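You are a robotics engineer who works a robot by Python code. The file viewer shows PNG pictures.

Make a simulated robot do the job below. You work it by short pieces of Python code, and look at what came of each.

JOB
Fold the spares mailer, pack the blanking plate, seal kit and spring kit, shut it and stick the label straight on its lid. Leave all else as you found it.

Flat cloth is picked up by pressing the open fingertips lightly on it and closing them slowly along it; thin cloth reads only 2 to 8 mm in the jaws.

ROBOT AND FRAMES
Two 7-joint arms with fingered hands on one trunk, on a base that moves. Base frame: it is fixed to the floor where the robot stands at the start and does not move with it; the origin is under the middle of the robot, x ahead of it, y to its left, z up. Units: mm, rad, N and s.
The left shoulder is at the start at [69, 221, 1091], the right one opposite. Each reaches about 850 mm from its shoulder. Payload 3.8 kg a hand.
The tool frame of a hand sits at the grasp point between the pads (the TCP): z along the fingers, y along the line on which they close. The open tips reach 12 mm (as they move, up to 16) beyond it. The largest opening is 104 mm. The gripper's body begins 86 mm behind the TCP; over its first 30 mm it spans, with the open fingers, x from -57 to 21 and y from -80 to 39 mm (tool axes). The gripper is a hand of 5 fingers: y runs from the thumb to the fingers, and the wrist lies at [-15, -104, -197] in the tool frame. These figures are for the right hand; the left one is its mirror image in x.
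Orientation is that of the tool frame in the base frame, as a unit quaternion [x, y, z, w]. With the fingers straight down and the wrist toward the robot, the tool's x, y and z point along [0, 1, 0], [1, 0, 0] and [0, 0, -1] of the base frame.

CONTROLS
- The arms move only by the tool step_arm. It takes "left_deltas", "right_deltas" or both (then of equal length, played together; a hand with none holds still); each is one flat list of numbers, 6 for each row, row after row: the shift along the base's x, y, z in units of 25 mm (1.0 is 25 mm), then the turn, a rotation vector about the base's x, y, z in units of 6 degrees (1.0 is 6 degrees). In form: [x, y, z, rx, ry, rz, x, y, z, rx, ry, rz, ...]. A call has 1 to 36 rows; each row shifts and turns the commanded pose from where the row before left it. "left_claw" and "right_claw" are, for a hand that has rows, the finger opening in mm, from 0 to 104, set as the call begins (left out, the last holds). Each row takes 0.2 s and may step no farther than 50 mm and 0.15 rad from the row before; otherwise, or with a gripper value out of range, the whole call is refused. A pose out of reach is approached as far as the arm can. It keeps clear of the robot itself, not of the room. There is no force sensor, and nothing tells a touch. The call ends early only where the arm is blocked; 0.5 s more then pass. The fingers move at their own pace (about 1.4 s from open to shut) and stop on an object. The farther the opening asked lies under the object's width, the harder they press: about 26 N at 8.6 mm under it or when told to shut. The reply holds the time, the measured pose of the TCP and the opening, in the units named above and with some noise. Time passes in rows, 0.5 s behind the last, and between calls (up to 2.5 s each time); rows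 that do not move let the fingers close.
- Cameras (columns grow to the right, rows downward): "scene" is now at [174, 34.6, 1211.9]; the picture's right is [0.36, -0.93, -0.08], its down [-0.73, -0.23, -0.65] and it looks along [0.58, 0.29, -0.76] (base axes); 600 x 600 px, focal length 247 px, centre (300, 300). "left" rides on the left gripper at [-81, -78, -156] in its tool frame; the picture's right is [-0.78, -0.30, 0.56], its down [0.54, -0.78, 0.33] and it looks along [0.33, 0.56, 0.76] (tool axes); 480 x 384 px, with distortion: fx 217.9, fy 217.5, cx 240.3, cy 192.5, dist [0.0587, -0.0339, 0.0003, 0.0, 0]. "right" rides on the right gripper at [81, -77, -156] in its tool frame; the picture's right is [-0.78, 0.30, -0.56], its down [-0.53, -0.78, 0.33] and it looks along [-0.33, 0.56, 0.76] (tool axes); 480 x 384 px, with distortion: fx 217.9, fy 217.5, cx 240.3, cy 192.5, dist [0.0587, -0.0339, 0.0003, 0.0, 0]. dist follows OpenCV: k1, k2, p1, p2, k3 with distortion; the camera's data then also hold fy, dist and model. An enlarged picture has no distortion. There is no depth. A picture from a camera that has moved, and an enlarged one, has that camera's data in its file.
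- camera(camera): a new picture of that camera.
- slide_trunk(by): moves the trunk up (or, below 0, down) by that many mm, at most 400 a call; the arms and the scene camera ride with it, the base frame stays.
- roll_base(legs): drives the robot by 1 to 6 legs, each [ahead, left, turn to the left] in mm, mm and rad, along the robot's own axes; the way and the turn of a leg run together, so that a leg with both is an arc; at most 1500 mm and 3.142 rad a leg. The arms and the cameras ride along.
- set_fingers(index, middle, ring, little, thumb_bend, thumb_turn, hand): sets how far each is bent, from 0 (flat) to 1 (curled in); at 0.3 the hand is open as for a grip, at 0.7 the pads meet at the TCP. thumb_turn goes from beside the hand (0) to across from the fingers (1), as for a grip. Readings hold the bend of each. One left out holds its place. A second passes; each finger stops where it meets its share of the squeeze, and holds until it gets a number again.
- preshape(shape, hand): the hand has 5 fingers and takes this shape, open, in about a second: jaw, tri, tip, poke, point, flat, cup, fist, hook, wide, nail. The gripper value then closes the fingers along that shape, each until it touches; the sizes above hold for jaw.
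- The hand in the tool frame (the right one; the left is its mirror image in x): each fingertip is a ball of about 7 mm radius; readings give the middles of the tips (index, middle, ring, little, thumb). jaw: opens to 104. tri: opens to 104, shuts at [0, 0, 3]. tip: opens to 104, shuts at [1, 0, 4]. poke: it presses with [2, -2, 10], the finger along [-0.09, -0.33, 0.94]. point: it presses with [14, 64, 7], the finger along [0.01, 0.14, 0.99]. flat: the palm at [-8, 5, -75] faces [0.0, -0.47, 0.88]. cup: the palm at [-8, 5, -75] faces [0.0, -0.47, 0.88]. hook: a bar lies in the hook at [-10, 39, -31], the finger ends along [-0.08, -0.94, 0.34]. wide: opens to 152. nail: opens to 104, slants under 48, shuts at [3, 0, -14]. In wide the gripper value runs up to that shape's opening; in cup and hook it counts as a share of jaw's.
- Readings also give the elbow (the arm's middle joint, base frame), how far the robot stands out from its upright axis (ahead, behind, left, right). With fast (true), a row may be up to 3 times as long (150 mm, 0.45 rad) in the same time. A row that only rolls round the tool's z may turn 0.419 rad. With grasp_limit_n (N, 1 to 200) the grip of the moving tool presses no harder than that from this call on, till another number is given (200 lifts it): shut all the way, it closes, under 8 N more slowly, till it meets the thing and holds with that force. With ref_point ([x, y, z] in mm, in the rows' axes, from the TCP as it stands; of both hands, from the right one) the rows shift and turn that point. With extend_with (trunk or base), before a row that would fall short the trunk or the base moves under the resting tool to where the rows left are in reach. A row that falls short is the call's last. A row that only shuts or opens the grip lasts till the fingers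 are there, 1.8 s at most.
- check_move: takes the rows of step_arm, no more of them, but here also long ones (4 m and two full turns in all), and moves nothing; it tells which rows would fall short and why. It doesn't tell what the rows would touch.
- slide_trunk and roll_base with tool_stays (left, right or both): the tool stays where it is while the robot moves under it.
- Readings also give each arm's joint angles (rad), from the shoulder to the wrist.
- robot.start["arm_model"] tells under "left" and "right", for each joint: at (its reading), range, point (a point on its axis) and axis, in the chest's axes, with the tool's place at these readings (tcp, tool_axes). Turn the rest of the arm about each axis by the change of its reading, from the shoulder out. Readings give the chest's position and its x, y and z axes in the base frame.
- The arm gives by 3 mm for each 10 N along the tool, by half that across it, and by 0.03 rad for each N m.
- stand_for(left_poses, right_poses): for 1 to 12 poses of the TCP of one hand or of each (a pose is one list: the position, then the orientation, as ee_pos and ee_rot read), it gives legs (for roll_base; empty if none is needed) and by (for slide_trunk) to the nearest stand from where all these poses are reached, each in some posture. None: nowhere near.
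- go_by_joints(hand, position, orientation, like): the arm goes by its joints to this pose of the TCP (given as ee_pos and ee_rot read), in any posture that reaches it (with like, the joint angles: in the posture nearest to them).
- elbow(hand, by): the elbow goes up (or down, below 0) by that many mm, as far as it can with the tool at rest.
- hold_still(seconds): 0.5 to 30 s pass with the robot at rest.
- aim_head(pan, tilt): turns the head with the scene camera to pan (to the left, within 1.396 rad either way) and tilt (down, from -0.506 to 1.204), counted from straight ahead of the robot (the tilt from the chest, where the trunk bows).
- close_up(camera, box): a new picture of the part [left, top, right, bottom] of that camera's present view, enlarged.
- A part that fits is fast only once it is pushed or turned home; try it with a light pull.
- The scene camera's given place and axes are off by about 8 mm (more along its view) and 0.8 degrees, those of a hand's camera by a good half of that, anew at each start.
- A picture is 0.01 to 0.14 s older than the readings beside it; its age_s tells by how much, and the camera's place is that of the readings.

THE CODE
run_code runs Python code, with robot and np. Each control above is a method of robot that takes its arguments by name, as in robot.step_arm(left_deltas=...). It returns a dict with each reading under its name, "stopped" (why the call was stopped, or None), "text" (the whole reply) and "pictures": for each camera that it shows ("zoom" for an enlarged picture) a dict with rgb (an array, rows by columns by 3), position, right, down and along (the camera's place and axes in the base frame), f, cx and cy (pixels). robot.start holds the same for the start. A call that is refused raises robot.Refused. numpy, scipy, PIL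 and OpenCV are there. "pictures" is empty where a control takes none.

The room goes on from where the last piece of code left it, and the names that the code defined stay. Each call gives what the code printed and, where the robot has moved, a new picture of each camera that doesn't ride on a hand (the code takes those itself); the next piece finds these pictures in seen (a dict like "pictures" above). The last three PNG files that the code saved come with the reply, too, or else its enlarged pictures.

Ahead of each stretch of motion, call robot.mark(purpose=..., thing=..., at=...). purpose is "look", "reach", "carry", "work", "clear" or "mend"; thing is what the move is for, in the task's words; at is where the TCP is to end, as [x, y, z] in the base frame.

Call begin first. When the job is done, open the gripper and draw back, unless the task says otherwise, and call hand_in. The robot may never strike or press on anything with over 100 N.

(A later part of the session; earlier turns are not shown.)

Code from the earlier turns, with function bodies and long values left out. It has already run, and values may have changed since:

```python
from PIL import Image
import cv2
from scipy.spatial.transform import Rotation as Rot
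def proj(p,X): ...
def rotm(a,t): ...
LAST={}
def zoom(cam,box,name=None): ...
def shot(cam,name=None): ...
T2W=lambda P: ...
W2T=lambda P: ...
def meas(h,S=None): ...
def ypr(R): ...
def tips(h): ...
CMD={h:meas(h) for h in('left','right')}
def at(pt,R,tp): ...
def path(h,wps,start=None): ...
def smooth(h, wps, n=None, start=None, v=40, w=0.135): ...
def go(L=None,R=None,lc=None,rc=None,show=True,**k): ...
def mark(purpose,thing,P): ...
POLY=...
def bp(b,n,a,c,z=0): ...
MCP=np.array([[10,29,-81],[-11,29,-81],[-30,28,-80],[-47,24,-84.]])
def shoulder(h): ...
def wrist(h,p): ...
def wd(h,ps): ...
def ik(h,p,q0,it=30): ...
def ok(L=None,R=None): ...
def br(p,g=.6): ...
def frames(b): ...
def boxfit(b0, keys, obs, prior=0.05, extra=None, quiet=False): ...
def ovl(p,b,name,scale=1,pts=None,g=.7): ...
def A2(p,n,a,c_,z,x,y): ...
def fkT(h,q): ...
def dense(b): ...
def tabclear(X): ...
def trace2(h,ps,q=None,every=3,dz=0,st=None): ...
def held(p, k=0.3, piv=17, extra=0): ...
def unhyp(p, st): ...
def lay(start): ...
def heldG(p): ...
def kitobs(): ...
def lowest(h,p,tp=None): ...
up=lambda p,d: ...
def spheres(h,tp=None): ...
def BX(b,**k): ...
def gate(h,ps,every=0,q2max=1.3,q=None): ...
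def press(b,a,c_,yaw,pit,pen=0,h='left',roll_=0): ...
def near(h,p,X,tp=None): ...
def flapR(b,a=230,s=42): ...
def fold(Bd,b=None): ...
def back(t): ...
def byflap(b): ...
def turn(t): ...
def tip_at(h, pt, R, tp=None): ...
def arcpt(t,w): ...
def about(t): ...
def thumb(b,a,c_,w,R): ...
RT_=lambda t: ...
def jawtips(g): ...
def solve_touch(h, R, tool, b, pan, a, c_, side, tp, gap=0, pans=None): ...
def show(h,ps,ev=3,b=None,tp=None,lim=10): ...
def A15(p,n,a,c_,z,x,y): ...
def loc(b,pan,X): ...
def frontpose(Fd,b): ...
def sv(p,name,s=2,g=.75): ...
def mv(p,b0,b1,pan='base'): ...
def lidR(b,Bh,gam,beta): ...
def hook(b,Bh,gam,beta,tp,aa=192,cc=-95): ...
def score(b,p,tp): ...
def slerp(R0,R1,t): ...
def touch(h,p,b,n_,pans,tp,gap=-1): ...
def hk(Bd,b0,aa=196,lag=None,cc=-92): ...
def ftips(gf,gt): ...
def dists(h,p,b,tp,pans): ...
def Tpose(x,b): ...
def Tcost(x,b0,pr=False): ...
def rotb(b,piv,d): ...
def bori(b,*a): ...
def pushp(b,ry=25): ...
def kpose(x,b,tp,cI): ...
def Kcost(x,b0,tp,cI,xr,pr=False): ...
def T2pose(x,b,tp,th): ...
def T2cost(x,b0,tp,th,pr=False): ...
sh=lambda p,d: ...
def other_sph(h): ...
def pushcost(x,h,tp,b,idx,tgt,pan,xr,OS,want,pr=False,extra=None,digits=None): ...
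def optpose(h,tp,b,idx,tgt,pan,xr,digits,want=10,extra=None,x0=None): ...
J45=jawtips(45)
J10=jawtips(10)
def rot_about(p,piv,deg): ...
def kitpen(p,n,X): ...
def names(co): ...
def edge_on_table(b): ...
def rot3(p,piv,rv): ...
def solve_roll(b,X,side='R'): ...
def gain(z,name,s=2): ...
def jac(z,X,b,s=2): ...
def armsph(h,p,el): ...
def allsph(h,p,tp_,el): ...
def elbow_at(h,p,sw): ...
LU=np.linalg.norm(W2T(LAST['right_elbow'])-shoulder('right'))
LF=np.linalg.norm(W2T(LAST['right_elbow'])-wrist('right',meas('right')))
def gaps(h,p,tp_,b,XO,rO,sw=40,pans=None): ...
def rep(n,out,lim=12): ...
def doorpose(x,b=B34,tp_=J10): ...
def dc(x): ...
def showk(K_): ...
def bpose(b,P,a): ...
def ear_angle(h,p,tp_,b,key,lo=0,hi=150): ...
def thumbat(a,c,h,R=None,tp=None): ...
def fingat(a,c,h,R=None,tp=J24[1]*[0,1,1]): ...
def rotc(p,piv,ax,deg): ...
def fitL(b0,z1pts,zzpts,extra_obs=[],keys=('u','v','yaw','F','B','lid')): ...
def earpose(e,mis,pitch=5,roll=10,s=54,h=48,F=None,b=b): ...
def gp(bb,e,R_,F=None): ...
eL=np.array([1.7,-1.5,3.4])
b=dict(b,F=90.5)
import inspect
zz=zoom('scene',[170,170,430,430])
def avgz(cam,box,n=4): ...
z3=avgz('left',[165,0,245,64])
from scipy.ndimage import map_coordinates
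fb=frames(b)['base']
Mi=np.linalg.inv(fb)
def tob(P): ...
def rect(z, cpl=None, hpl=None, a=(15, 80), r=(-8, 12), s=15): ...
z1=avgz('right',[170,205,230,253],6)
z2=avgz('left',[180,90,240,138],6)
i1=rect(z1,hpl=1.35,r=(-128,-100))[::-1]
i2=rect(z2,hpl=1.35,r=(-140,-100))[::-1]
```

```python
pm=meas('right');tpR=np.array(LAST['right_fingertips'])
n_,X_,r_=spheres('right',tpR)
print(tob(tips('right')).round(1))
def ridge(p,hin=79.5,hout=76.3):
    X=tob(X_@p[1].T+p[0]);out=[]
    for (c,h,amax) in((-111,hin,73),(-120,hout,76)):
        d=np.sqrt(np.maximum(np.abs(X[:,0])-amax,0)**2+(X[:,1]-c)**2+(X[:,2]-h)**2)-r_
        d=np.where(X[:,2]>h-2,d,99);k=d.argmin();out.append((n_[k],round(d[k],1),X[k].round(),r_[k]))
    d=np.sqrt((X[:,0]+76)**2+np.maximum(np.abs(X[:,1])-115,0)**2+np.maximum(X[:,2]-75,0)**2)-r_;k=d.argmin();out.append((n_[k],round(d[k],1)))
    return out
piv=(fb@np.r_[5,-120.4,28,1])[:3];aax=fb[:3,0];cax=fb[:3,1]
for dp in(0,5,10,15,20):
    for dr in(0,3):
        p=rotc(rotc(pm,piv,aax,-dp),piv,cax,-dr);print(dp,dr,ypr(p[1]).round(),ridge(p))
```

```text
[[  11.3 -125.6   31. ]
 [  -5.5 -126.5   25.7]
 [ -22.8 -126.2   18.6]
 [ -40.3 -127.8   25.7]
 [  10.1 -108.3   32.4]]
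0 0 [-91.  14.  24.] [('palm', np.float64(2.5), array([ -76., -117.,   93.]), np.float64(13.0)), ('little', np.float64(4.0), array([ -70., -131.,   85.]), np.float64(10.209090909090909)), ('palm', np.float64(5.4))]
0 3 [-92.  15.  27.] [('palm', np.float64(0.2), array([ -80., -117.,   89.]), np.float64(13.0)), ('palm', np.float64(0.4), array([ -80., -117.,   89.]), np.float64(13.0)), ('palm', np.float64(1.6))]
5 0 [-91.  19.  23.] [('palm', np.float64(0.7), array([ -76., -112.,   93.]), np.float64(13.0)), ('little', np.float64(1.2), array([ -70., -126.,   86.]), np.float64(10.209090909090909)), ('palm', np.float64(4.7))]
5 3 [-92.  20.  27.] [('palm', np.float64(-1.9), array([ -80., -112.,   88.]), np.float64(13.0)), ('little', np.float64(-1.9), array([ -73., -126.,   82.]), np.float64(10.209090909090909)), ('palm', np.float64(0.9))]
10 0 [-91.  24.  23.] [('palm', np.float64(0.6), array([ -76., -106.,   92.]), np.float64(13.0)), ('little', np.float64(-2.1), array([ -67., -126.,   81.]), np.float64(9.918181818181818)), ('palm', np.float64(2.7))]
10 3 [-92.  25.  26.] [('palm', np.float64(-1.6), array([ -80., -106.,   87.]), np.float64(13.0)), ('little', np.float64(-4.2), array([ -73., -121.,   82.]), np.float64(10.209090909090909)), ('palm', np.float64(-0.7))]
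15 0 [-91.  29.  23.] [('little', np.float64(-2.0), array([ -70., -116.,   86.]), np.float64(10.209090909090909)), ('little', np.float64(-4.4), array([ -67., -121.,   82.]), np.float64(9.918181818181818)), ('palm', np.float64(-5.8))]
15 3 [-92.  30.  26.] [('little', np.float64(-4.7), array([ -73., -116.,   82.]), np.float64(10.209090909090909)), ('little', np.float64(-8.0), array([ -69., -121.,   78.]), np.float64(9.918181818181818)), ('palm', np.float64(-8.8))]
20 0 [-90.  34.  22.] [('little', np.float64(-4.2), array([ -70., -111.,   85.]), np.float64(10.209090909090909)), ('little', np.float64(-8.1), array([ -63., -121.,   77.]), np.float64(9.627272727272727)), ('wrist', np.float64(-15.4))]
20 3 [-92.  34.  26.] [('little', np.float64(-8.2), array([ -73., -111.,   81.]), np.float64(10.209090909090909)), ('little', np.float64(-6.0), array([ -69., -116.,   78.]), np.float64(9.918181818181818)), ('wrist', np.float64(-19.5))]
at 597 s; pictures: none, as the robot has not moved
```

```python
def err(h):
    m=meas(h);c=CMD[h];rv=np.degrees(Rot.from_matrix(m[1]@c[1].T).as_rotvec())
    print(h,'TCP',m[0].round(1),'ypr',ypr(m[1]).round(1),'err',(m[0]-c[0]).round(1),'rot err (u,v,w)',rv.round(1),'w',LAST[h+'_grip_width'])
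def tabview(name='a.png'):
    z1=avgz('right',[165,190,245,254],3);z2=avgz('left',[180,90,240,138],3)
    i1=rect(z1,hpl=1.35,r=(-128,-100))[::-1];i2=rect(z2,hpl=1.35,r=(-140,-100))[::-1]
    Image.fromarray(np.r_[i1,i2]).save(name)
err('right');err('left')
pm=meas('right');off=CMD['right'][0]-pm[0]
pt=rotc(rotc(pm,piv,aax,-5),piv,cax,-2.5)
Rc=rotm(cax,np.radians(-5))@rotm(aax,np.radians(-5))@CMD['right'][1]
tgt=(pt[0]+off,Rc)
R_=path('right',[(tgt[0],tgt[1],3)])
gate('right',R_)
mark('work','mailer: press the right inner wall down into its slots',pt[0])
go(None,R_,show=False)
err('right');err('left');print(tob(tips('right')).round(1))
tabview();z3=avgz('left',[165,0,245,64]);gain(z3,'c.png',2)
```

```text
right TCP [ -40.4 -125.4   30.2] ypr [-90.9  14.4  23.8] err [ 2.6  1.1 12.3] rot err (u,v,w) [-1.2 -0.6  0.2] w 12.1
left TCP [-49.8 122.3  35.1] ypr [-85.1   4.   20.9] err [ 2.  -0.5  9. ] rot err (u,v,w) [-0.8 -0.4 -0.4] w 8.2
right end q [  59.    1.  -79.  114.  -66. -182.  227.] bad []
right TCP [ -40.7 -126.4   30. ] ypr [-90.   18.8  25.5] err [ 2.2 -0.  12.9] rot err (u,v,w) [-0.3  2.4  1.7] w 11.2
left TCP [-50.9 120.9  34.1] ypr [-85.2   3.8  20.9] err [ 1.  -1.8  8. ] rot err (u,v,w) [-0.7 -0.4 -0.5] w 7.4
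[[  11.  -125.6   32. ]
 [  -5.4 -125.3   25.8]
 [ -23.1 -127.1   18.5]
 [ -39.8 -131.    25.4]
 [   9.8 -108.2   31.5]]
at 598 s; pictures: scene, a.png, c.png
```

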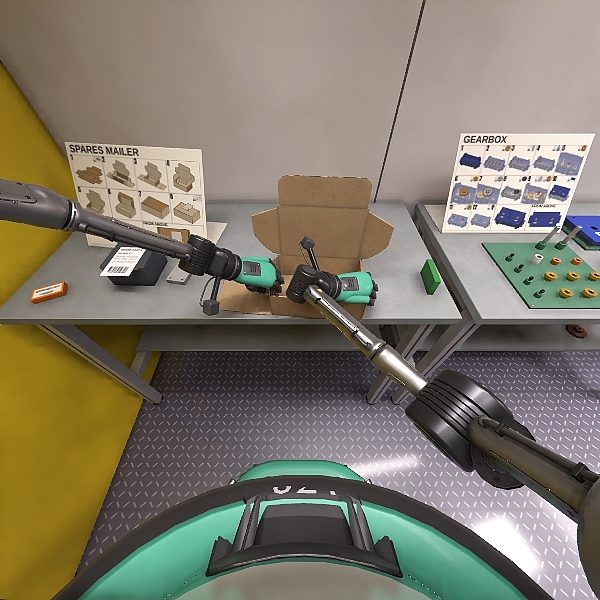

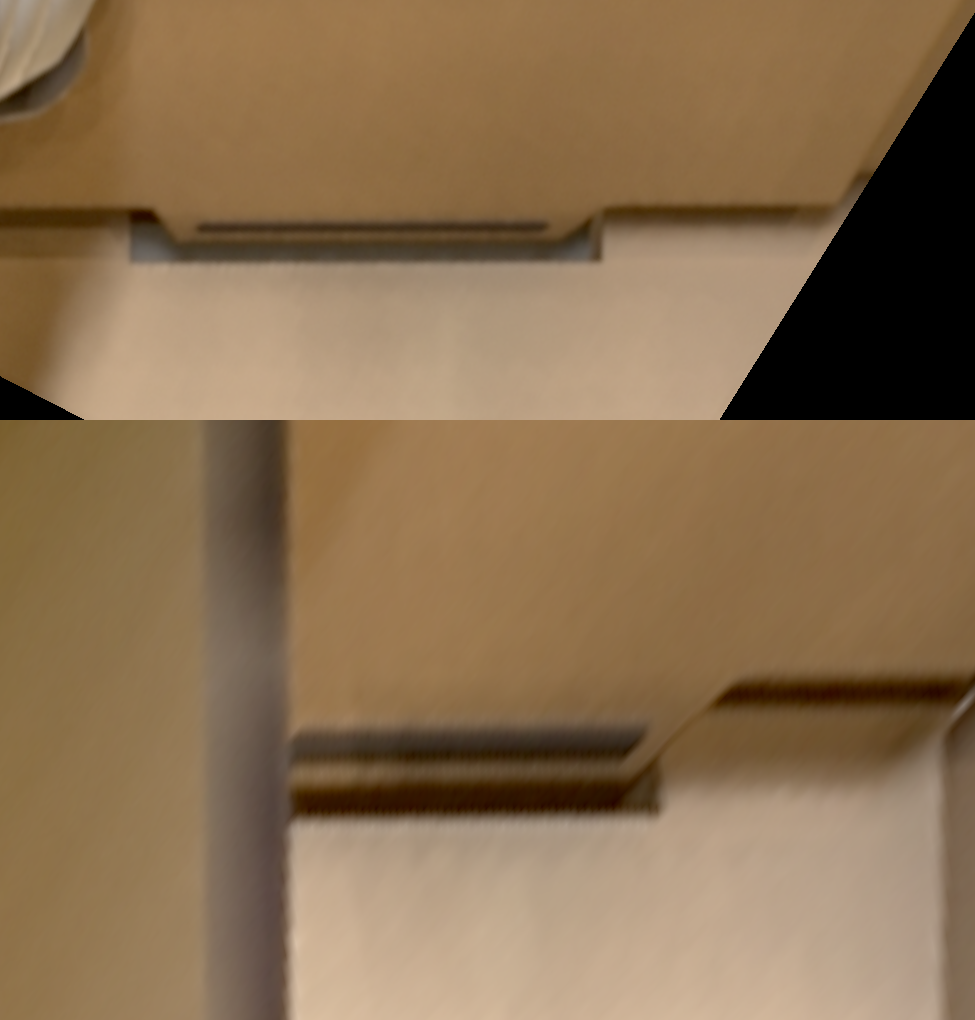

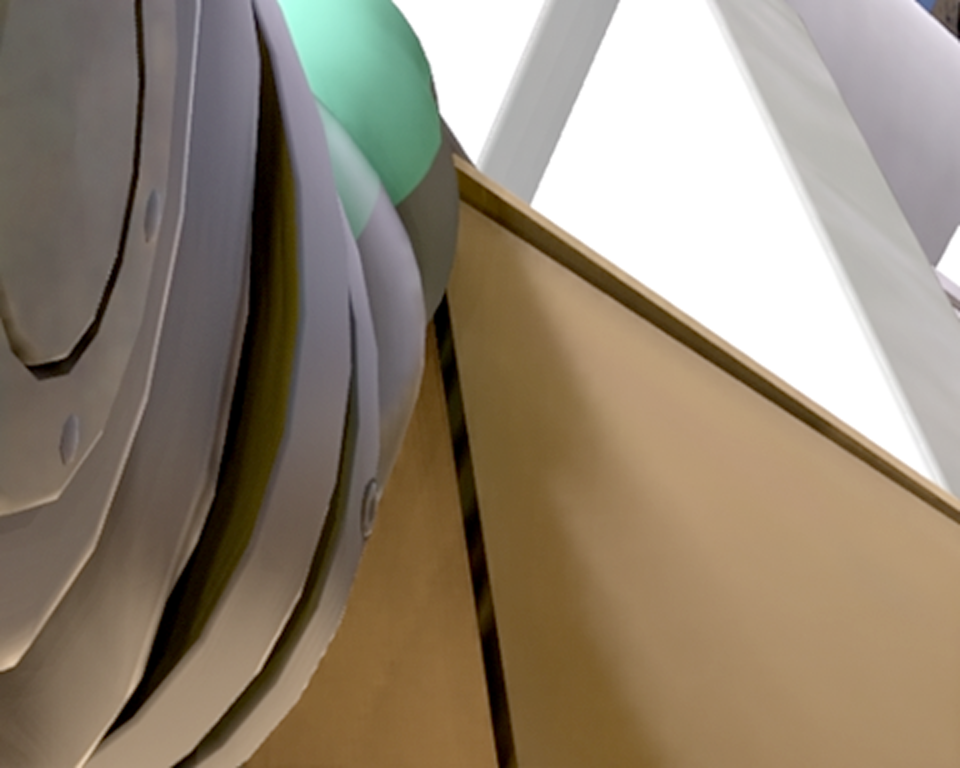

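```python
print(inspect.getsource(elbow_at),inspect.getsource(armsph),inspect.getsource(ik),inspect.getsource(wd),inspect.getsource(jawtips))
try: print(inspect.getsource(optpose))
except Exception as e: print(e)
print(MCP,J45,shoulder('left'),W2T(LAST['left_elbow']),W2T(LAST['right_elbow']))
print(POLY['eFL'],POLY['eBL'],POLY['iL'],POLY['oL'],POLY['dL'])
```

```text
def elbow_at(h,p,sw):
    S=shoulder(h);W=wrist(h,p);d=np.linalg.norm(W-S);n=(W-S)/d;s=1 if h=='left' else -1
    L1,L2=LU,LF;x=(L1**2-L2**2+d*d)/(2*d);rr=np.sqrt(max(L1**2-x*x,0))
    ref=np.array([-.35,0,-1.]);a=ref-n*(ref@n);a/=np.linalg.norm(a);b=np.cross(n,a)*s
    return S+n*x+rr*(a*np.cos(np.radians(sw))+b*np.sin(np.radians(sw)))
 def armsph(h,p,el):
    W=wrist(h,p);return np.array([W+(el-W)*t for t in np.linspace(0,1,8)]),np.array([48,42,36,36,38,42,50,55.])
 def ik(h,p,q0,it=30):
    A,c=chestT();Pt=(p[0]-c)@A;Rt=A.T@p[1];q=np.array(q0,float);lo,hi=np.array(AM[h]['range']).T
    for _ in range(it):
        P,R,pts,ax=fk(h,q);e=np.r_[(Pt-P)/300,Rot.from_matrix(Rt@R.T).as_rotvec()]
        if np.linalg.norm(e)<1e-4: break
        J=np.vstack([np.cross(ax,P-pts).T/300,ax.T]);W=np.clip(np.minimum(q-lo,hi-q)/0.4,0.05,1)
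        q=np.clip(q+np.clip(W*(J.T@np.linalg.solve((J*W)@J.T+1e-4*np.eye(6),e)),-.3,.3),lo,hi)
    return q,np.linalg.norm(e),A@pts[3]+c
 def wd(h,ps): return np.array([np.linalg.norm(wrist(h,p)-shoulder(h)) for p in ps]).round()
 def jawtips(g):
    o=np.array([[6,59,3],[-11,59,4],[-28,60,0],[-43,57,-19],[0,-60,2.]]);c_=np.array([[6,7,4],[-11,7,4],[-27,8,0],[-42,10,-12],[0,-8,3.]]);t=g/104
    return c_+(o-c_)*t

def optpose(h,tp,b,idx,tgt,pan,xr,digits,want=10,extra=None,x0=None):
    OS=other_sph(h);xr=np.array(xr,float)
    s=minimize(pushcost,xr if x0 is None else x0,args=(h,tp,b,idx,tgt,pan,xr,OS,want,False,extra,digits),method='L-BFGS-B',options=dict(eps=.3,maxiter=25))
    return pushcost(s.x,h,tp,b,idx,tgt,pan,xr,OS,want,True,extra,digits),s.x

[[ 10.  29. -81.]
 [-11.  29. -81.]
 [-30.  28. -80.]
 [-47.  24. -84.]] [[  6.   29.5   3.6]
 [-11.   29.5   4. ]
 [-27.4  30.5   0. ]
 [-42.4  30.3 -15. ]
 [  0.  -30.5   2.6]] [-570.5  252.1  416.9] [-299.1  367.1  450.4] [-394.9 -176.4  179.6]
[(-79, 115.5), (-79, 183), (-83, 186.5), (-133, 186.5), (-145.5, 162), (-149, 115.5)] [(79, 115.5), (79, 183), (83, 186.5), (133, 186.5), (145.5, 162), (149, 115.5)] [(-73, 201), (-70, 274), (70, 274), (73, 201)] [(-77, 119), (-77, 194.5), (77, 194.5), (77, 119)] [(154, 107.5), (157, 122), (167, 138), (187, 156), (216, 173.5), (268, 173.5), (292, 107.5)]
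at 598 s; pictures: none, as the robot has not moved
```

```python
POKE=np.array([[2.6,.3,3.4],[-11,-5,-42],[-27,-4,-42],[-42,-3,-48],[-5,-35,-25.]])
pR=meas('right');nR,XR,rR=allsph('right',pR,np.array(LAST['right_fingertips']),W2T(LAST['right_elbow']))
b.update(v=b['v']-1.0,sR=62,iR=118);fb=frames(b)['base'];Mi=np.linalg.inv(fb)
tipL=POKE[0]*[-1,1,1]
res=[]
for a in(25,35,45):
  for y in(-20,-35,-50,-65,-80):
    for p_ in(0,10,20):
      for r_ in(-10,0,10):
        P=(fb@np.r_[a,-113,86.5,1])[:3];p=at(P,bori(b,y,p_,r_),tipL)
        n,out=gaps('left',p,POKE,b,XR,rR,sw=110,pans=['lid','dR','B','tuck'])
        m=min(d.min() for k,d in out.items());res.append((round(min(m,25)),a,y,p_,r_,wd('left',[p])[0],rep(n,out,25)))
for r in sorted([r for r in res if r[5]<612],key=lambda r:(-r[0],abs(r[3]-15)+abs(r[4])))[:16]: print(r)
print(LU,LF)
```

```text
(3, 25, -50, 10, 10, np.float64(556.0), {'lid': ('little', 2.8), 'dR': ('little', 2.9), 'other': ('thumb', 5.1)})
(-1, 25, -35, 10, 0, np.float64(556.0), {'lid': ('little', -1.3), 'dR': ('ring', 4.0), 'other': ('thumb', 1.9)})
(-1, 35, -20, 10, 10, np.float64(568.0), {'lid': ('ring', 1.3), 'dR': ('middle', 2.1), 'other': ('thumb', -0.8)})
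(-1, 45, -20, 20, 10, np.float64(557.0), {'lid': ('ring', 1.7), 'dR': ('middle', 3.6), 'other': ('thumb', -1.0)})
(-1, 25, -20, 0, 10, np.float64(586.0), {'lid': ('little', 0.8), 'dR': ('middle', 1.1), 'other': ('thumb', -0.7)})
(-2, 25, -20, 10, -10, np.float64(550.0), {'lid': ('little', 2.3), 'dR': ('middle', 10.8), 'other': ('thumb', -2.5)})
(-2, 25, -65, 10, 10, np.float64(571.0), {'lid': ('little', 4.3), 'dR': ('little', -1.6), 'other': ('wrist', 11.2)})
(-2, 35, -35, 20, 10, np.float64(541.0), {'lid': ('little', 6.7), 'dR': ('ring', 8.6), 'other': ('thumb', -2.3)})
(-3, 35, -20, 10, 0, np.float64(561.0), {'lid': ('ring', -2.8), 'dR': ('middle', 1.9), 'other': ('thumb', 1.9)})
(-3, 45, -20, 20, 0, np.float64(550.0), {'lid': ('ring', -2.9), 'dR': ('middle', 3.1), 'other': ('thumb', 2.5)})
(-3, 25, -20, 0, 0, np.float64(579.0), {'lid': ('little', -3.4), 'dR': ('middle', 1.1), 'other': ('thumb', 1.4)})
(-3, 25, -35, 10, 10, np.float64(552.0), {'lid': ('little', 6.3), 'dR': ('ring', 7.2), 'other': ('thumb', -3.4)})
(-3, 25, -80, 10, 10, np.float64(595.0), {'lid': ('palm', 8.2), 'dR': ('little', -3.3), 'other': ('wrist', -0.6)})
(-3, 45, -35, 20, 10, np.float64(549.0), {'lid': ('little', -3.3), 'dR': ('ring', -0.7), 'other': ('arm', 4.5)})
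(-4, 35, -35, 10, 10, np.float64(561.0), {'lid': ('little', -3.7), 'dR': ('ring', -2.2), 'other': ('thumb', 5.0)})
(-4, 25, -35, 0, 10, np.float64(579.0), {'lid': ('little', -3.8), 'dR': ('ring', -3.0), 'other': ('thumb', 3.9)})
295.9518933235666 325.20428822135733
at 598 s; pictures: none, as the robot has not moved
```

```python
from scipy.optimize import minimize
p0=rotc(rotc(pR,piv,aax,3),piv,cax,0)
def evalp(x,tp,idx,XO=XR,show=False):
    a,y,p_,r_=x;tl=np.array(tp[idx])*[-1,1,1]
    P=(fb@np.r_[a,-113,86.5,1])[:3];p=at(P,bori(b,y,p_,r_),tl)
    n,out=gaps('left',p,tp,b,XO,rR,sw=110,pans=['lid','dR','B','tuck'])
    if show: return p,rep(n,out,25),wd('left',[p])[0]
    return sum((np.maximum(14-d,0)**2).max() for d in out.values())+max(np.linalg.norm(wrist('left',p)-shoulder('left'))-605,0)**2+.02*(p_-15)**2+.02*r_**2
for nm,tp,idx in(('poke',POKE,0),('j10',J10,0),('j45',J45,0)):
  for x0 in([25,-50,10,10],[35,-80,0,20],[35,-20,20,10],[40,-100,25,20],[30,10,20,10]):
    s=minimize(evalp,x0,args=(tp,idx),method='Nelder-Mead',options=dict(maxfev=250,initial_simplex=np.array(x0)+np.r_[np.zeros((1,4)),np.eye(4)*8]))
    print(nm,s.x.round(),round(s.fun),evalp(s.x,tp,idx,show=True)[1:])
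X=tob(XR);
for k in set(nR): 
    m=np.array(nR)==k;print(k,(X[m,0]+rR[m]).max().round(),(X[m,2]+rR[m]).max().round())
```

```text
poke [ 18. -74.  -6.  28.] 67 ({'dR': ('little', 9.7), 'other': ('index', 9.1)}, np.float64(566.0))
poke [ 13. -73.   7.  13.] 45 ({'lid': ('little', 21.5), 'dR': ('little', 9.4), 'other': ('index', 9.6)}, np.float64(567.0))
poke [ 36. -27.  21.   2.] 357 ({'lid': ('little', 3.8), 'dR': ('ring', 10.0), 'other': ('thumb', -1.4)}, np.float64(541.0))
poke [ 39. -75.  61.  16.] 329 ({'lid': ('little', 11.6), 'other': ('palm', -2.1)}, np.float64(609.0))
poke [ 49.  52.  -2. -24.] 24 ({'lid': ('index', 12.2), 'dR': ('index', 16.8), 'B': ('index', 23.0), 'other': ('littletip', 12.3)}, np.float64(604.0))
j10 [ 12. -75.   3.  15.] 57 ({'lid': ('little', 15.9), 'dR': ('little', 9.6), 'other': ('thumb', 8.5)}, np.float64(567.0))
j10 [ 11. -74.   5.  11.] 55 ({'lid': ('little', 14.9), 'dR': ('little', 9.2), 'other': ('cam', 8.7)}, np.float64(570.0))
j10 [ 45.  49.  -5. -19.] 20 ({'lid': ('index', 13.6), 'dR': ('index', 18.8), 'other': ('thumb', 11.9)}, np.float64(605.0))
j10 [ 24. -97.  50.  31.] 268 ({'lid': ('littletip', 9.9), 'dR': ('littletip', 17.4), 'other': ('palm', 0.6)}, np.float64(610.0))
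j10 [ 49.  51.  -2. -22.] 16 ({'lid': ('index', 13.6), 'dR': ('index', 16.8), 'B': ('indextip', 23.0), 'other': ('thumb', 13.3)}, np.float64(605.0))
j45 [ 21. -73. -16.  32.] 82 ({'lid': ('littletip', 17.6), 'dR': ('little', 9.2), 'other': ('thumb', 9.7)}, np.float64(560.0))
j45 [ 14. -75.  -1.  15.] 38 ({'lid': ('little', 15.3), 'dR': ('little', 10.9), 'other': ('index', 9.7)}, np.float64(562.0))
j45 [ 34. -20.  20.  14.] 868 ({'lid': ('ring', 21.1), 'dR': ('index', 24.3), 'other': ('thumb', -15.4)}, np.float64(529.0))
j45 [ 25. -96.  46.  29.] 187 ({'lid': ('littletip', 9.4), 'dR': ('ringtip', 16.5), 'other': ('cam', 3.1)}, np.float64(608.0))
j45 [27. 17. 23.  9.] 544 ({'other': ('thumb', -9.3)}, np.float64(597.0))
middle 2.0 113.0
ring -16.0 104.0
middletip 2.0 33.0
littletip -33.0 33.0
index 18.0 122.0
ringtip -16.0 26.0
little -33.0 99.0
wrist -45.0 205.0
palm -13.0 144.0
cam 28.0 209.0
indextip 18.0 39.0
thenar -9.0 120.0
arm -59.0 233.0
thumb 17.0 82.0
thumbtip 17.0 39.0
at 598 s; pictures: none, as the robot has not moved
```

```python
def scan(h,ps,tp,b,XO,rO,sw=110,pans=None,lim=15,every=1):
    for i,p in enumerate(ps):
        if i%every and i<len(ps)-1: continue
        t_=tp(i) if callable(tp) else tp
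        n,out=gaps(h,p,t_,b,XO,rO,sw=sw,pans=pans);print(i,tob(p[0])[0].round(),ypr(p[1]).round(),wd(h,[p])[0],rep(n,out,lim))
tl=np.array(J45[0])*[-1,1,1]
Rp=bori(b,-75,2,14)
def pp(a,c,h): return at((fb@np.r_[a,c,h,1])[:3],Rp,tl)
print(tob(meas('left')[0]),tob(tips('left')).round())
W=[bpose(b,(-14,142,42),(-81,4,21)),bpose(b,(-12,146,125),(-80,4,18)),bpose(b,(-5,110,235),(-78,3,15)),bpose(b,(5,0,250),(-76,2,14)),bpose(b,(16,-84,215),(-75,2,14)),pp(19,-113,104)]
W=[(w[0]-eL,w[1]) for w in W]
L_=path('left',[(W[0][0],W[0][1],4)])
L_+=smooth('left',W[1:],start=L_[-1],v=34)
b2=dict(b,eFL=25)
scan('left',[(p[0]+eL,p[1]) for p in L_],J45,b2,XR,rR,pans=['lid','dR','dL','B','F','tuck','eBL','eFL','sR'],lim=22)
gate('left',L_,every=4);ok(L_,None)
```

```text
[[-25.4 132.9  32.6]] [[-28. 118.  29.]
 [ -9. 121.  35.]
 [  2. 126.  44.]
 [ 11. 126.  59.]
 [-25. 131.  34.]]
0 [-22. 135.  31.] [-85.   3.  21.] 500.0 {'F': ('index', 21.4), 'eFL': ('thumb', -5.0), 'table': ('thumbtip', 21.3)}
1 [-19. 138.  35.] [-85.   4.  21.] 501.0 {'eFL': ('thumb', -1.2)}
2 [-17. 140.  38.] [-85.   4.  21.] 502.0 {'eBL': ('littletip', 20.7), 'eFL': ('thumb', 2.0)}
3 [-14. 142.  42.] [-85.   4.  21.] 503.0 {'eBL': ('littletip', 17.6), 'eFL': ('thumb', 5.6)}
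4 [-13. 145.  76.] [-85.   4.  20.] 494.0 {}
5 [-12. 146. 110.] [-84.   4.  19.] 489.0 {}
6 [-11. 145. 145.] [-84.   4.  18.] 485.0 {}
7 [ -9. 137. 185.] [-83.   4.  17.] 483.0 {}
8 [ -7. 124. 219.] [-83.   3.  16.] 485.0 {}
9 [ -5. 108. 236.] [-82.   3.  15.] 489.0 {}
10 [ -2.  80. 243.] [-81.   3.  15.] 494.0 {}
11 [  1.  42. 248.] [-81.   2.  14.] 502.0 {}
12 [  5.   5. 250.] [-80.   2.  14.] 514.0 {}
13 [  9. -33. 245.] [-80.   2.  14.] 528.0 {'tuck': ('little', 19.1)}
14 [ 14. -70. 231.] [-79.   2.  14.] 544.0 {'tuck': ('little', 13.7)}
15 [ 16. -84. 212.] [-79.   2.  14.] 551.0 {'lid': ('littletip', 16.4), 'dR': ('ringtip', 20.9), 'tuck': ('littletip', 11.6)}
16 [ 16. -84. 186.] [-79.   2.  14.] 552.0 {'lid': ('little', 10.9), 'dR': ('little', 10.2), 'tuck': ('little', 12.1)}
17 [ 16. -84. 150.] [-79.   2.  14.] 556.0 {'lid': ('little', 10.5), 'dR': ('little', 6.9), 'tuck': ('little', 17.2)}
18 [ 16. -83. 108.] [-79.   2.  14.] 563.0 {'lid': ('little', 10.0), 'dR': ('little', 6.7), 'sR': ('indextip', 16.9), 'other': ('cam', 20.1)}
   0 [ 182.   46. -257.  147.   51.   23.   70.] elbow [-302.  366.  450.] wd [499.]
   4 [ 192.   50. -257.  150.   26.   29.   98.] elbow [-312.  377.  476.] wd [494.]
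   8 [ 225.   46. -257.  156.   -7.   48.  159.] elbow [-341.  367.  559.] wd [483.]
   12 [ 229.   10. -255.  141.    7.   47.  181.] elbow [-328.  265.  582.] wd [512.]
   16 [ 209.  -16. -255.  117.    9.   39.  191.] elbow [-306.  190.  529.] wd [550.]
   18 [ 190.  -16. -256.  109.    6.   30.  184.] elbow [-290.  188.  475.] wd [561.]
left end q [ 190.  -16. -256.  109.    6.   30.  184.] bad []
check 19 rows: every row is in reach
left fingertips at the last pose, as now bent (base frame): [[676.0, -152.0, 956.0], [693.0, -142.0, 959.0], [703.0, -134.0, 966.0], [713.0, -130.0, 981.0], [675.0, -139.0, 959.0]]
at 598 s; pictures: scene
```

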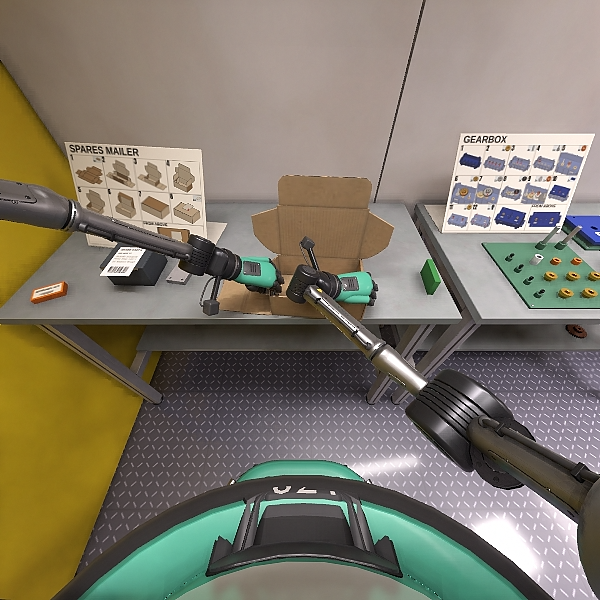

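```python
for x in([19,-75,2,14],[17,-75,-2,12],[17,-70,-3,13],[17,-78,-4,14],[15,-72,0,10]):
    p,_,_=evalp(x,J45,0,show=True);p=(p[0]-[0,0,3],p[1]);n,S,r=allsph('left',p,J45,elbow_at('left',p,110))
    D=np.linalg.norm(S[:,None]-XR[None],axis=2)-r[:,None]-rR[None]
    print(x,evalp(x,J45,0,show=True)[1],{k:(round(D[np.array(n)==k].min()),nR[D[np.array(n)==k].min(0).argmin()]) for k in set(n) if D[np.array(n)==k].min()<25})
zz=zoom('scene',[170,170,430,430]);ovl(zz,b,'a.png',1.5,pts=XR[np.isin(nR,['cam','wrist','arm'])])
```

```text
[19, -75, 2, 14] {'lid': ('little', 9.8), 'dR': ('little', 6.5), 'other': ('cam', 4.1)} {'index': (14, 'index'), 'wrist': (7, 'cam'), 'palm': (12, 'cam'), 'cam': (1, 'arm'), 'indextip': (18, 'index'), 'thenar': (14, 'palm'), 'thumb': (14, 'palm'), 'thumbtip': (17, 'thenar')}
[17, -75, -2, 12] {'lid': ('little', 10.0), 'dR': ('little', 4.6), 'other': ('index', 13.3)} {'index': (13, 'index'), 'wrist': (17, 'cam'), 'palm': (22, 'cam'), 'cam': (17, 'arm'), 'indextip': (17, 'index'), 'thenar': (18, 'palm'), 'thumb': (15, 'palm'), 'thumbtip': (16, 'thenar')}
[17, -70, -3, 13] {'lid': ('little', 10.4), 'dR': ('little', 5.6), 'other': ('thumb', 10.4)} {'index': (13, 'index'), 'wrist': (24, 'cam'), 'cam': (23, 'arm'), 'indextip': (17, 'index'), 'thenar': (14, 'palm'), 'thumb': (9, 'palm'), 'thumbtip': (12, 'thenar')}
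[17, -78, -4, 14] {'lid': ('littletip', 10.9), 'dR': ('little', 4.7), 'other': ('index', 12.1)} {'index': (11, 'index'), 'wrist': (22, 'cam'), 'cam': (16, 'arm'), 'indextip': (17, 'index'), 'thenar': (19, 'palm'), 'thumb': (17, 'palm'), 'thumbtip': (20, 'thenar')}
[15, -72, 0, 10] {'lid': ('little', 10.7), 'dR': ('little', 6.7), 'other': ('thumb', 11.4)} {'index': (12, 'index'), 'wrist': (12, 'cam'), 'palm': (16, 'cam'), 'cam': (17, 'arm'), 'indextip': (15, 'index'), 'thenar': (14, 'palm'), 'thumb': (11, 'palm'), 'thumbtip': (11, 'thenar')}
at 598 s; pictures: a.png
```

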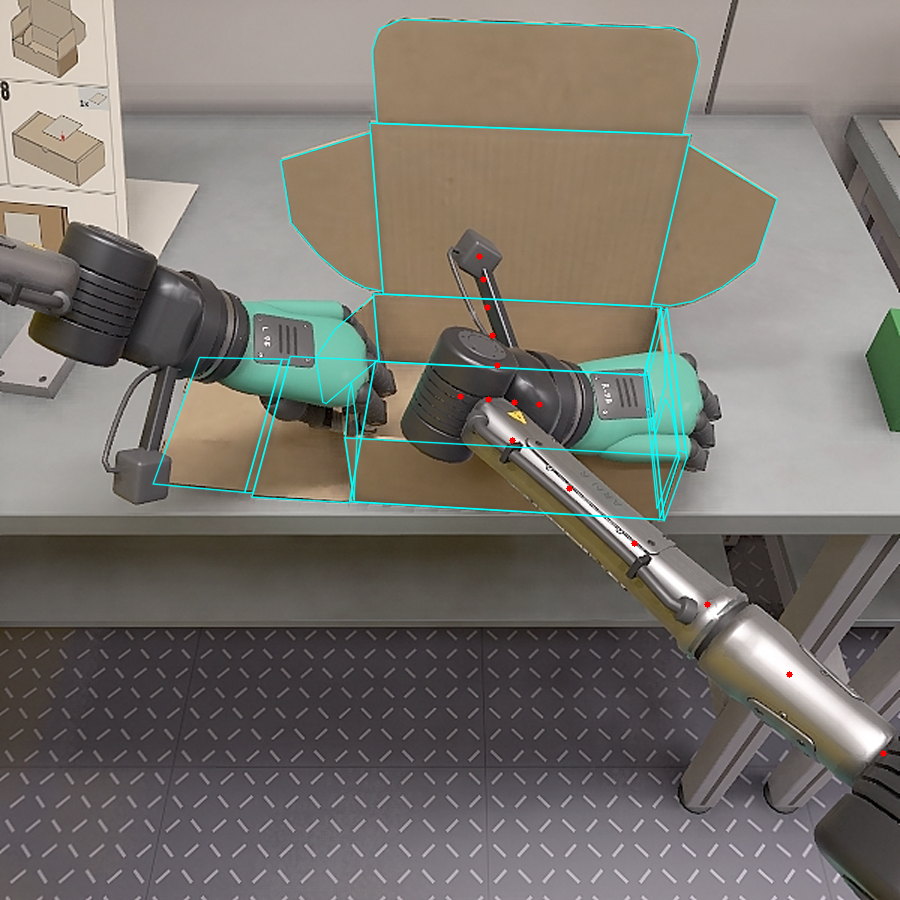

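```python
Rp=bori(b,-74,-4,13)
W=[bpose(b,(-12,147,42),(-81,4,21)),bpose(b,(-12,149,125),(-80,3,18)),bpose(b,(-8,110,230),(-78,1,15)),bpose(b,(-2,10,245),(-76,-2,14)),bpose(b,(6,-50,232),(-75,-4,13))]
W=[(w[0]-eL,w[1]) for w in W]
L_=path('left',[(CMD['left'][0]+[0,0,5],CMD['left'][1],1),(W[0][0],W[0][1],4)])
L_+=smooth('left',W[1:],start=L_[-1],v=36)
c=CMD['right'];R_=path('right',[(c[0]+[0,0,2.5],rotm(cax,np.radians(3.5))@c[1],2)])
ok(L_,R_+[R_[-1]]*(len(L_)-2))
mark('reach','mailer: top of the right wall',pp(17,-113,100)[0])
go(L_,R_,lc=45,show=False)
err('right');err('left');print(LAST['left_fingertips'],tob(tips('right')).round(1))
zz=zoom('scene',[170,170,430,430]);ovl(zz,b,'b.png',1.5)
pl=shot('left');ovl(pl,b,'c.png',2)
z1=avgz('right',[165,190,245,254],3);Image.fromarray(rect(z1,hpl=1.35,r=(-128,-100))[::-1]).save('a.png')
```

```text
check 15 rows: every row is in reach
left fingertips at the last pose, as now bent (base frame): [[658.0, -122.0, 1079.0], [675.0, -113.0, 1081.0], [685.0, -105.0, 1089.0], [696.0, -102.0, 1103.0], [656.0, -110.0, 1083.0]]
right fingertips at the last pose, as now bent (base frame): [[679.0, -178.0, 868.0], [663.0, -183.0, 862.0], [647.0, -187.0, 856.0], [631.0, -195.0, 862.0], [674.0, -161.0, 868.0]]
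right TCP [ -40.3 -126.    29.6] ypr [-90.6  19.2  24.2] err [ 2.7  0.4 10. ] rot err (u,v,w) [-0.9  0.2  0.7] w 11.3
left TCP [-33.6 -65.4 234.6] ypr [-79.2  -3.6  13.1] err [ 0.4 -3.2  4.5] rot err (u,v,w) [-0.4 -0.1 -0.2] w 45.2
[[-5.5, 29.9, 3.8], [10.4, 29.9, 3.9], [28.7, 29.7, -0.2], [41.9, 32.3, -12.3], [-0.3, -31.1, 2.7]] [[  11.3 -125.4   31.8]
 [  -5.4 -123.8   25.7]
 [ -23.2 -125.3   18.7]
 [ -40.4 -128.2   26.2]
 [  11.6 -107.    31.8]]
at 602 s; pictures: scene, b.png, c.png, a.png
```

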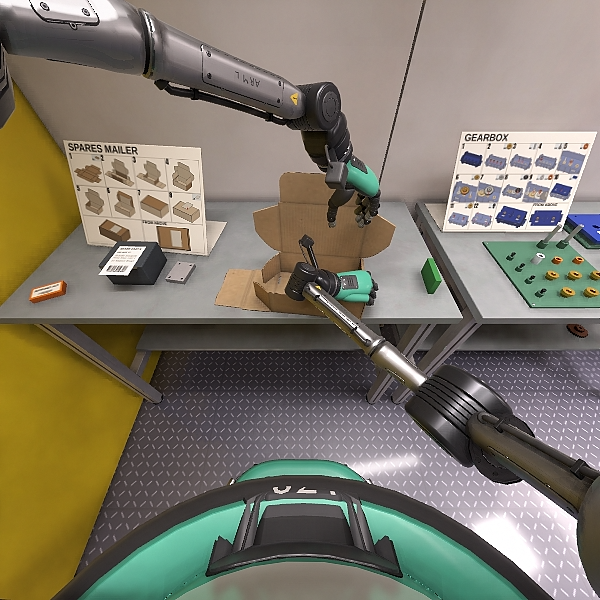

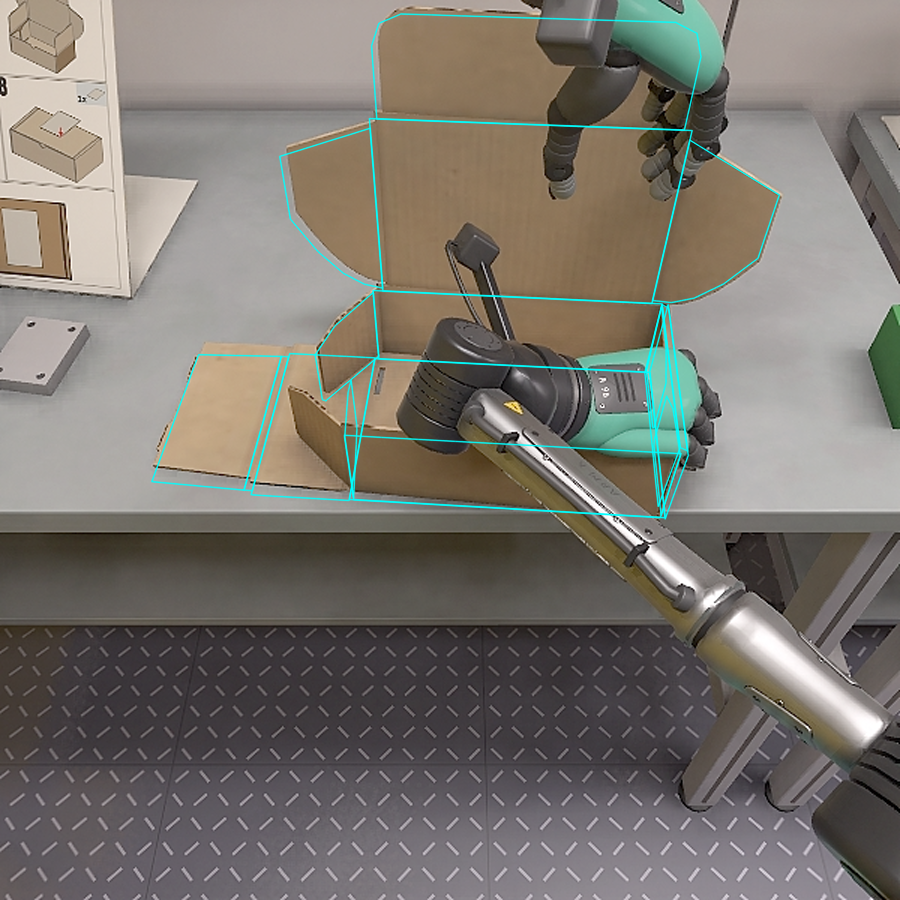

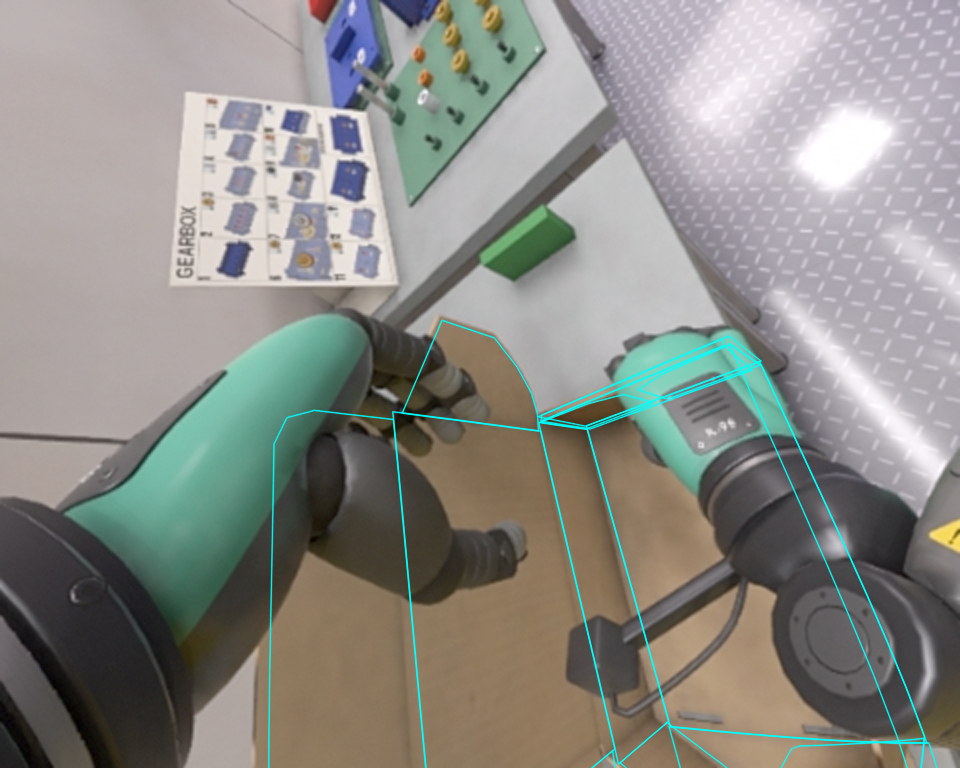

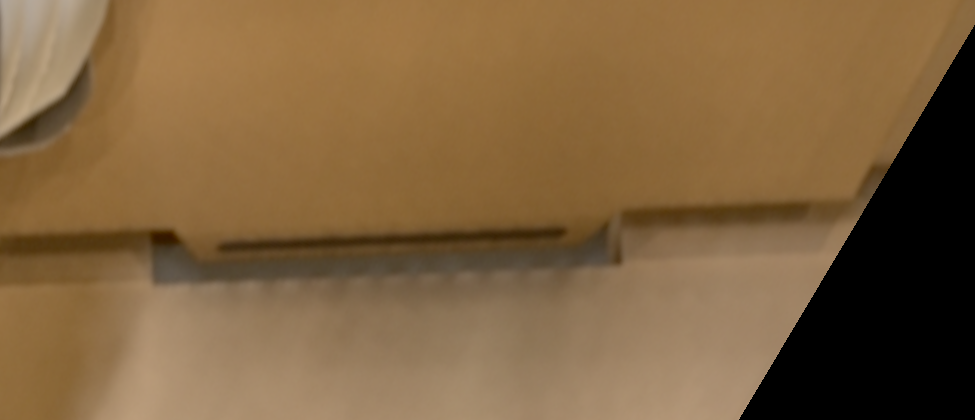

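```python
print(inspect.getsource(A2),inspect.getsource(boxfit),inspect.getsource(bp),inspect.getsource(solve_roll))
b3=rotb(b,bp(b,'base',0,-116,0),-2.3) if False else None
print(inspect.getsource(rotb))
zl=zoom('left',[240,150,360,246]);sv(zl,'a.png',2);sv(zz,'b.png',2)
```

```text
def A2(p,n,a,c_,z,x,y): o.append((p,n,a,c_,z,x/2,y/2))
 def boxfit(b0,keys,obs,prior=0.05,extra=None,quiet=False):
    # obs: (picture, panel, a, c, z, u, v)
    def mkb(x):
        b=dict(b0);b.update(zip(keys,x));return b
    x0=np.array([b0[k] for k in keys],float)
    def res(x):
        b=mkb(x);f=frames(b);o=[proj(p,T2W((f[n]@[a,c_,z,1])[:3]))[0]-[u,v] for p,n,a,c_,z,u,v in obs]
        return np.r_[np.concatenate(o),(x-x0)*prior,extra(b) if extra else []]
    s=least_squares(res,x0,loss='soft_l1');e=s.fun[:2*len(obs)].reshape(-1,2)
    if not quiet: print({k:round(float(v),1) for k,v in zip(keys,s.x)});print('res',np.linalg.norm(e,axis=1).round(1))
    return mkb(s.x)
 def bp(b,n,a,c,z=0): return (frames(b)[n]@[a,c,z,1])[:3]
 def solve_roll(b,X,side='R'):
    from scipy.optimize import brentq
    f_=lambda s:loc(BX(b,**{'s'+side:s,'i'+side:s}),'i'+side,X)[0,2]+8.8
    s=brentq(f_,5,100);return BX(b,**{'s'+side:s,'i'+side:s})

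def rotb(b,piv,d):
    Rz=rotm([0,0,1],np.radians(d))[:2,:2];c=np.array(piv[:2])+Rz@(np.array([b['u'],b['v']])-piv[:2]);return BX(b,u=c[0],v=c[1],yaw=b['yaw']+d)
at 602 s; pictures: a.png, b.png
```

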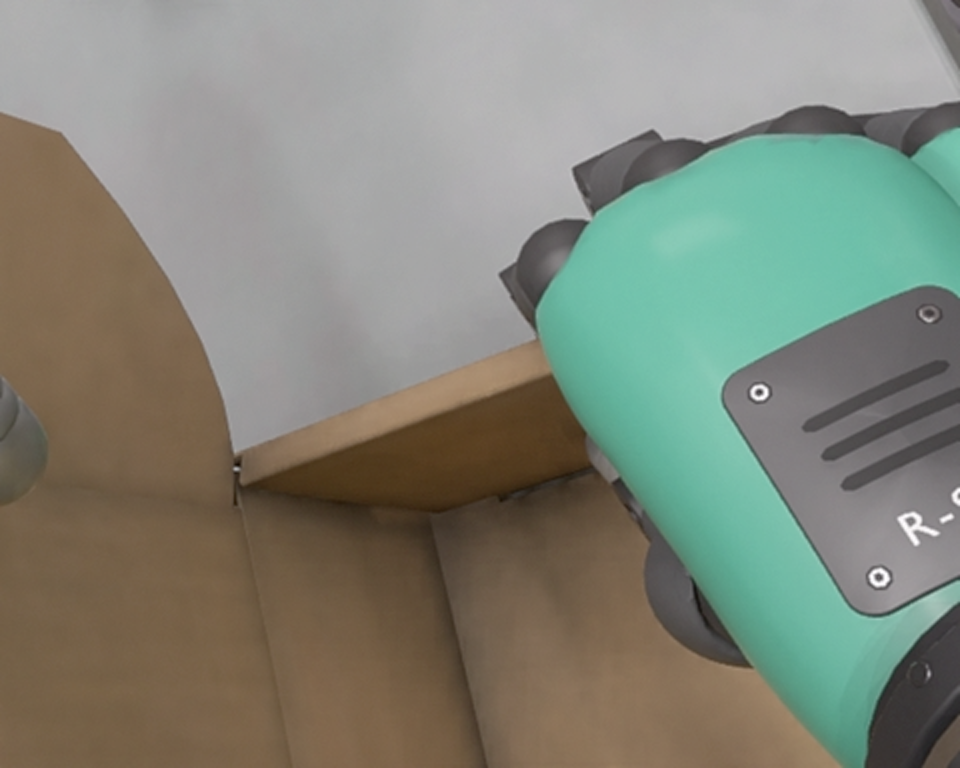

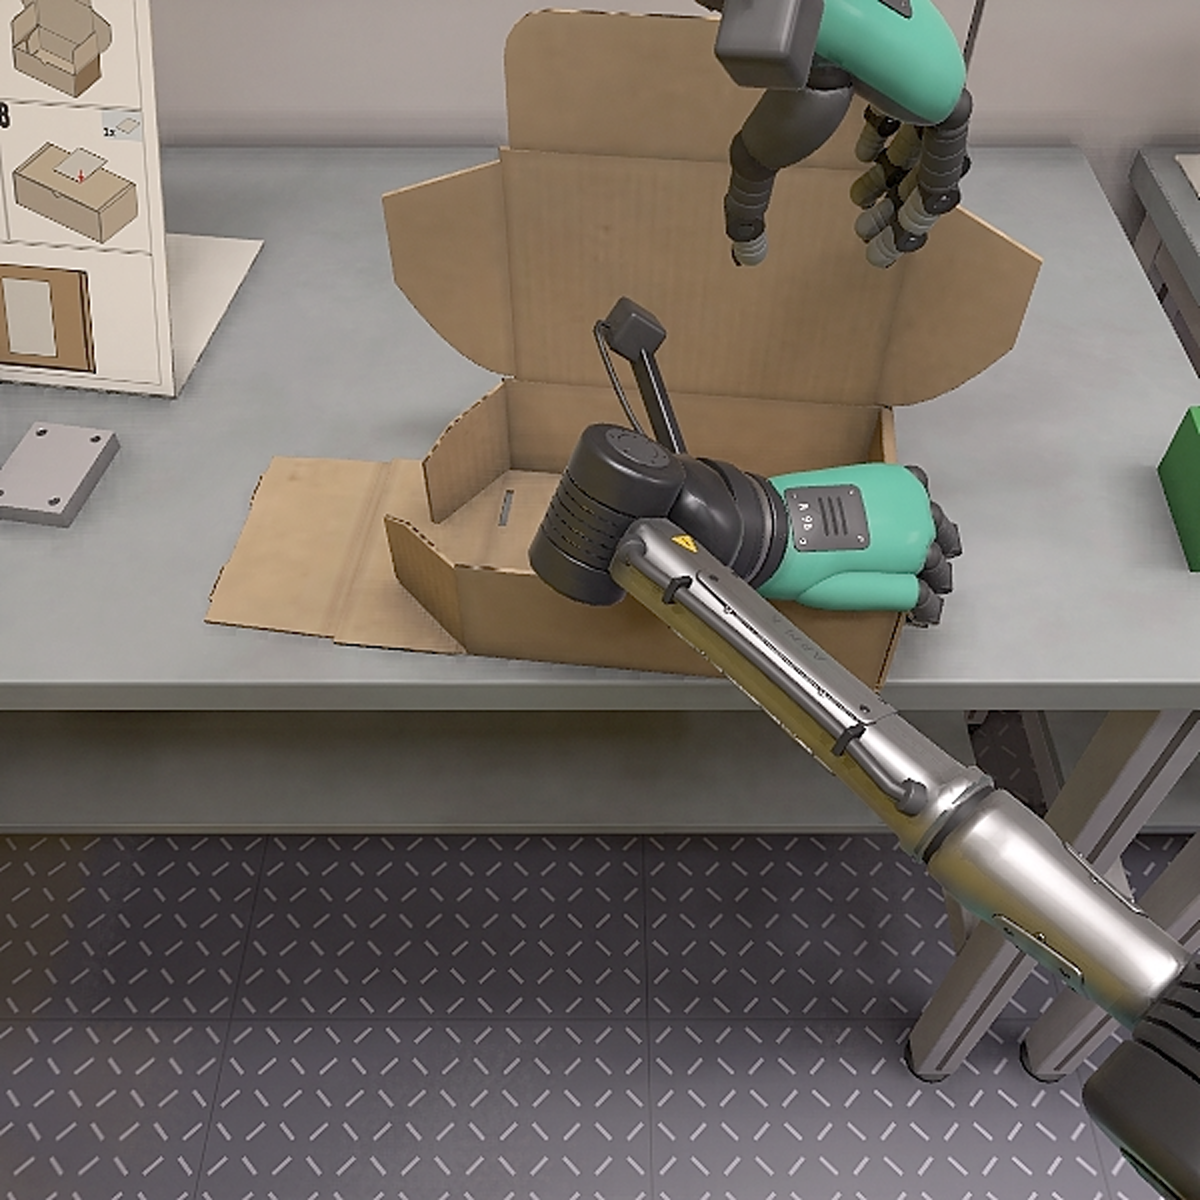

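```python
o=[]
A2(zz,'oL',-77,194.5,0,334,643);A2(zz,'iL',-70,274,0,206,622);A2(zz,'iL',70,274,0,272,457);A2(zz,'F',-79,115.5,0,464,651);A2(zz,'F',-149,115.5,0,456,566)
A2(zz,'eFL',-133,186.5,0,386,517);A2(zz,'eBL',133,186.5,0,424,461);A2(zz,'eBL',79,183,0,438,523);A2(zz,'B',149,115.5,0,503,381)
A2(zz,'dL',268,173.5,0,383,196);A2(zz,'dR',268,-173.5,0,1041,262);A2(zz,'lid',299,107.5,0,500,148);A2(zz,'oR',-77,-119,0,878,690)
A2(zl,'B',77.4,-111,1.35,432,513)
b1=boxfit(rotb(BX(b,eFL=50),bp(b,'base',5,-116,0),-2.3),['u','v','yaw','F','B','lid','dR','dL','eFL','eBL','roll'],o)
def lines(z,b,segs,name,s=2):
    im=np.ascontiguousarray(cv2.resize(br(z,.75)['rgb'],None,fx=s,fy=s,interpolation=cv2.INTER_CUBIC))
    for P,Q in segs:
        uv=proj(z,T2W(np.array([bp(b,'base',*P),bp(b,'base',*Q)])))*s-.5
        cv2.line(im,tuple(np.round(uv[0]*8).astype(int).tolist()),tuple(np.round(uv[1]*8).astype(int).tolist()),(0,255,255),1,cv2.LINE_AA,3)
    Image.fromarray(im).save(name)
lines(zl,b1,[((0,-120.4,76),(77,-120.4,76)),((0,-111.5,79),(73,-111.5,79)),((24.5,-110,1.35),(55.5,-110,1.35)),((73,-111.5,79),(70,-111.5,5))],'a.png')
fb=frames(b1)['base'];Mi=np.linalg.inv(fb);print(tob(tips('right')).round(1))
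```

```text
{'u': -29.9, 'v': -13.5, 'yaw': -6.4, 'F': 92.2, 'B': 88.7, 'lid': -0.1, 'dR': 22.8, 'dL': -0.8, 'eFL': 42.8, 'eBL': 56.7, 'roll': -0.3}
res [0.4 0.3 1.9 2.2 0.2 0.1 0.2 0.4 0.5 0.3 0.2 0.3 1.4 4.8]
[[  11.5 -125.4   31.1]
 [  -5.2 -124.5   25. ]
 [ -22.9 -126.7   18. ]
 [ -40.  -130.3   25.5]
 [  11.1 -107.1   31.2]]
at 602 s; pictures: a.png
```

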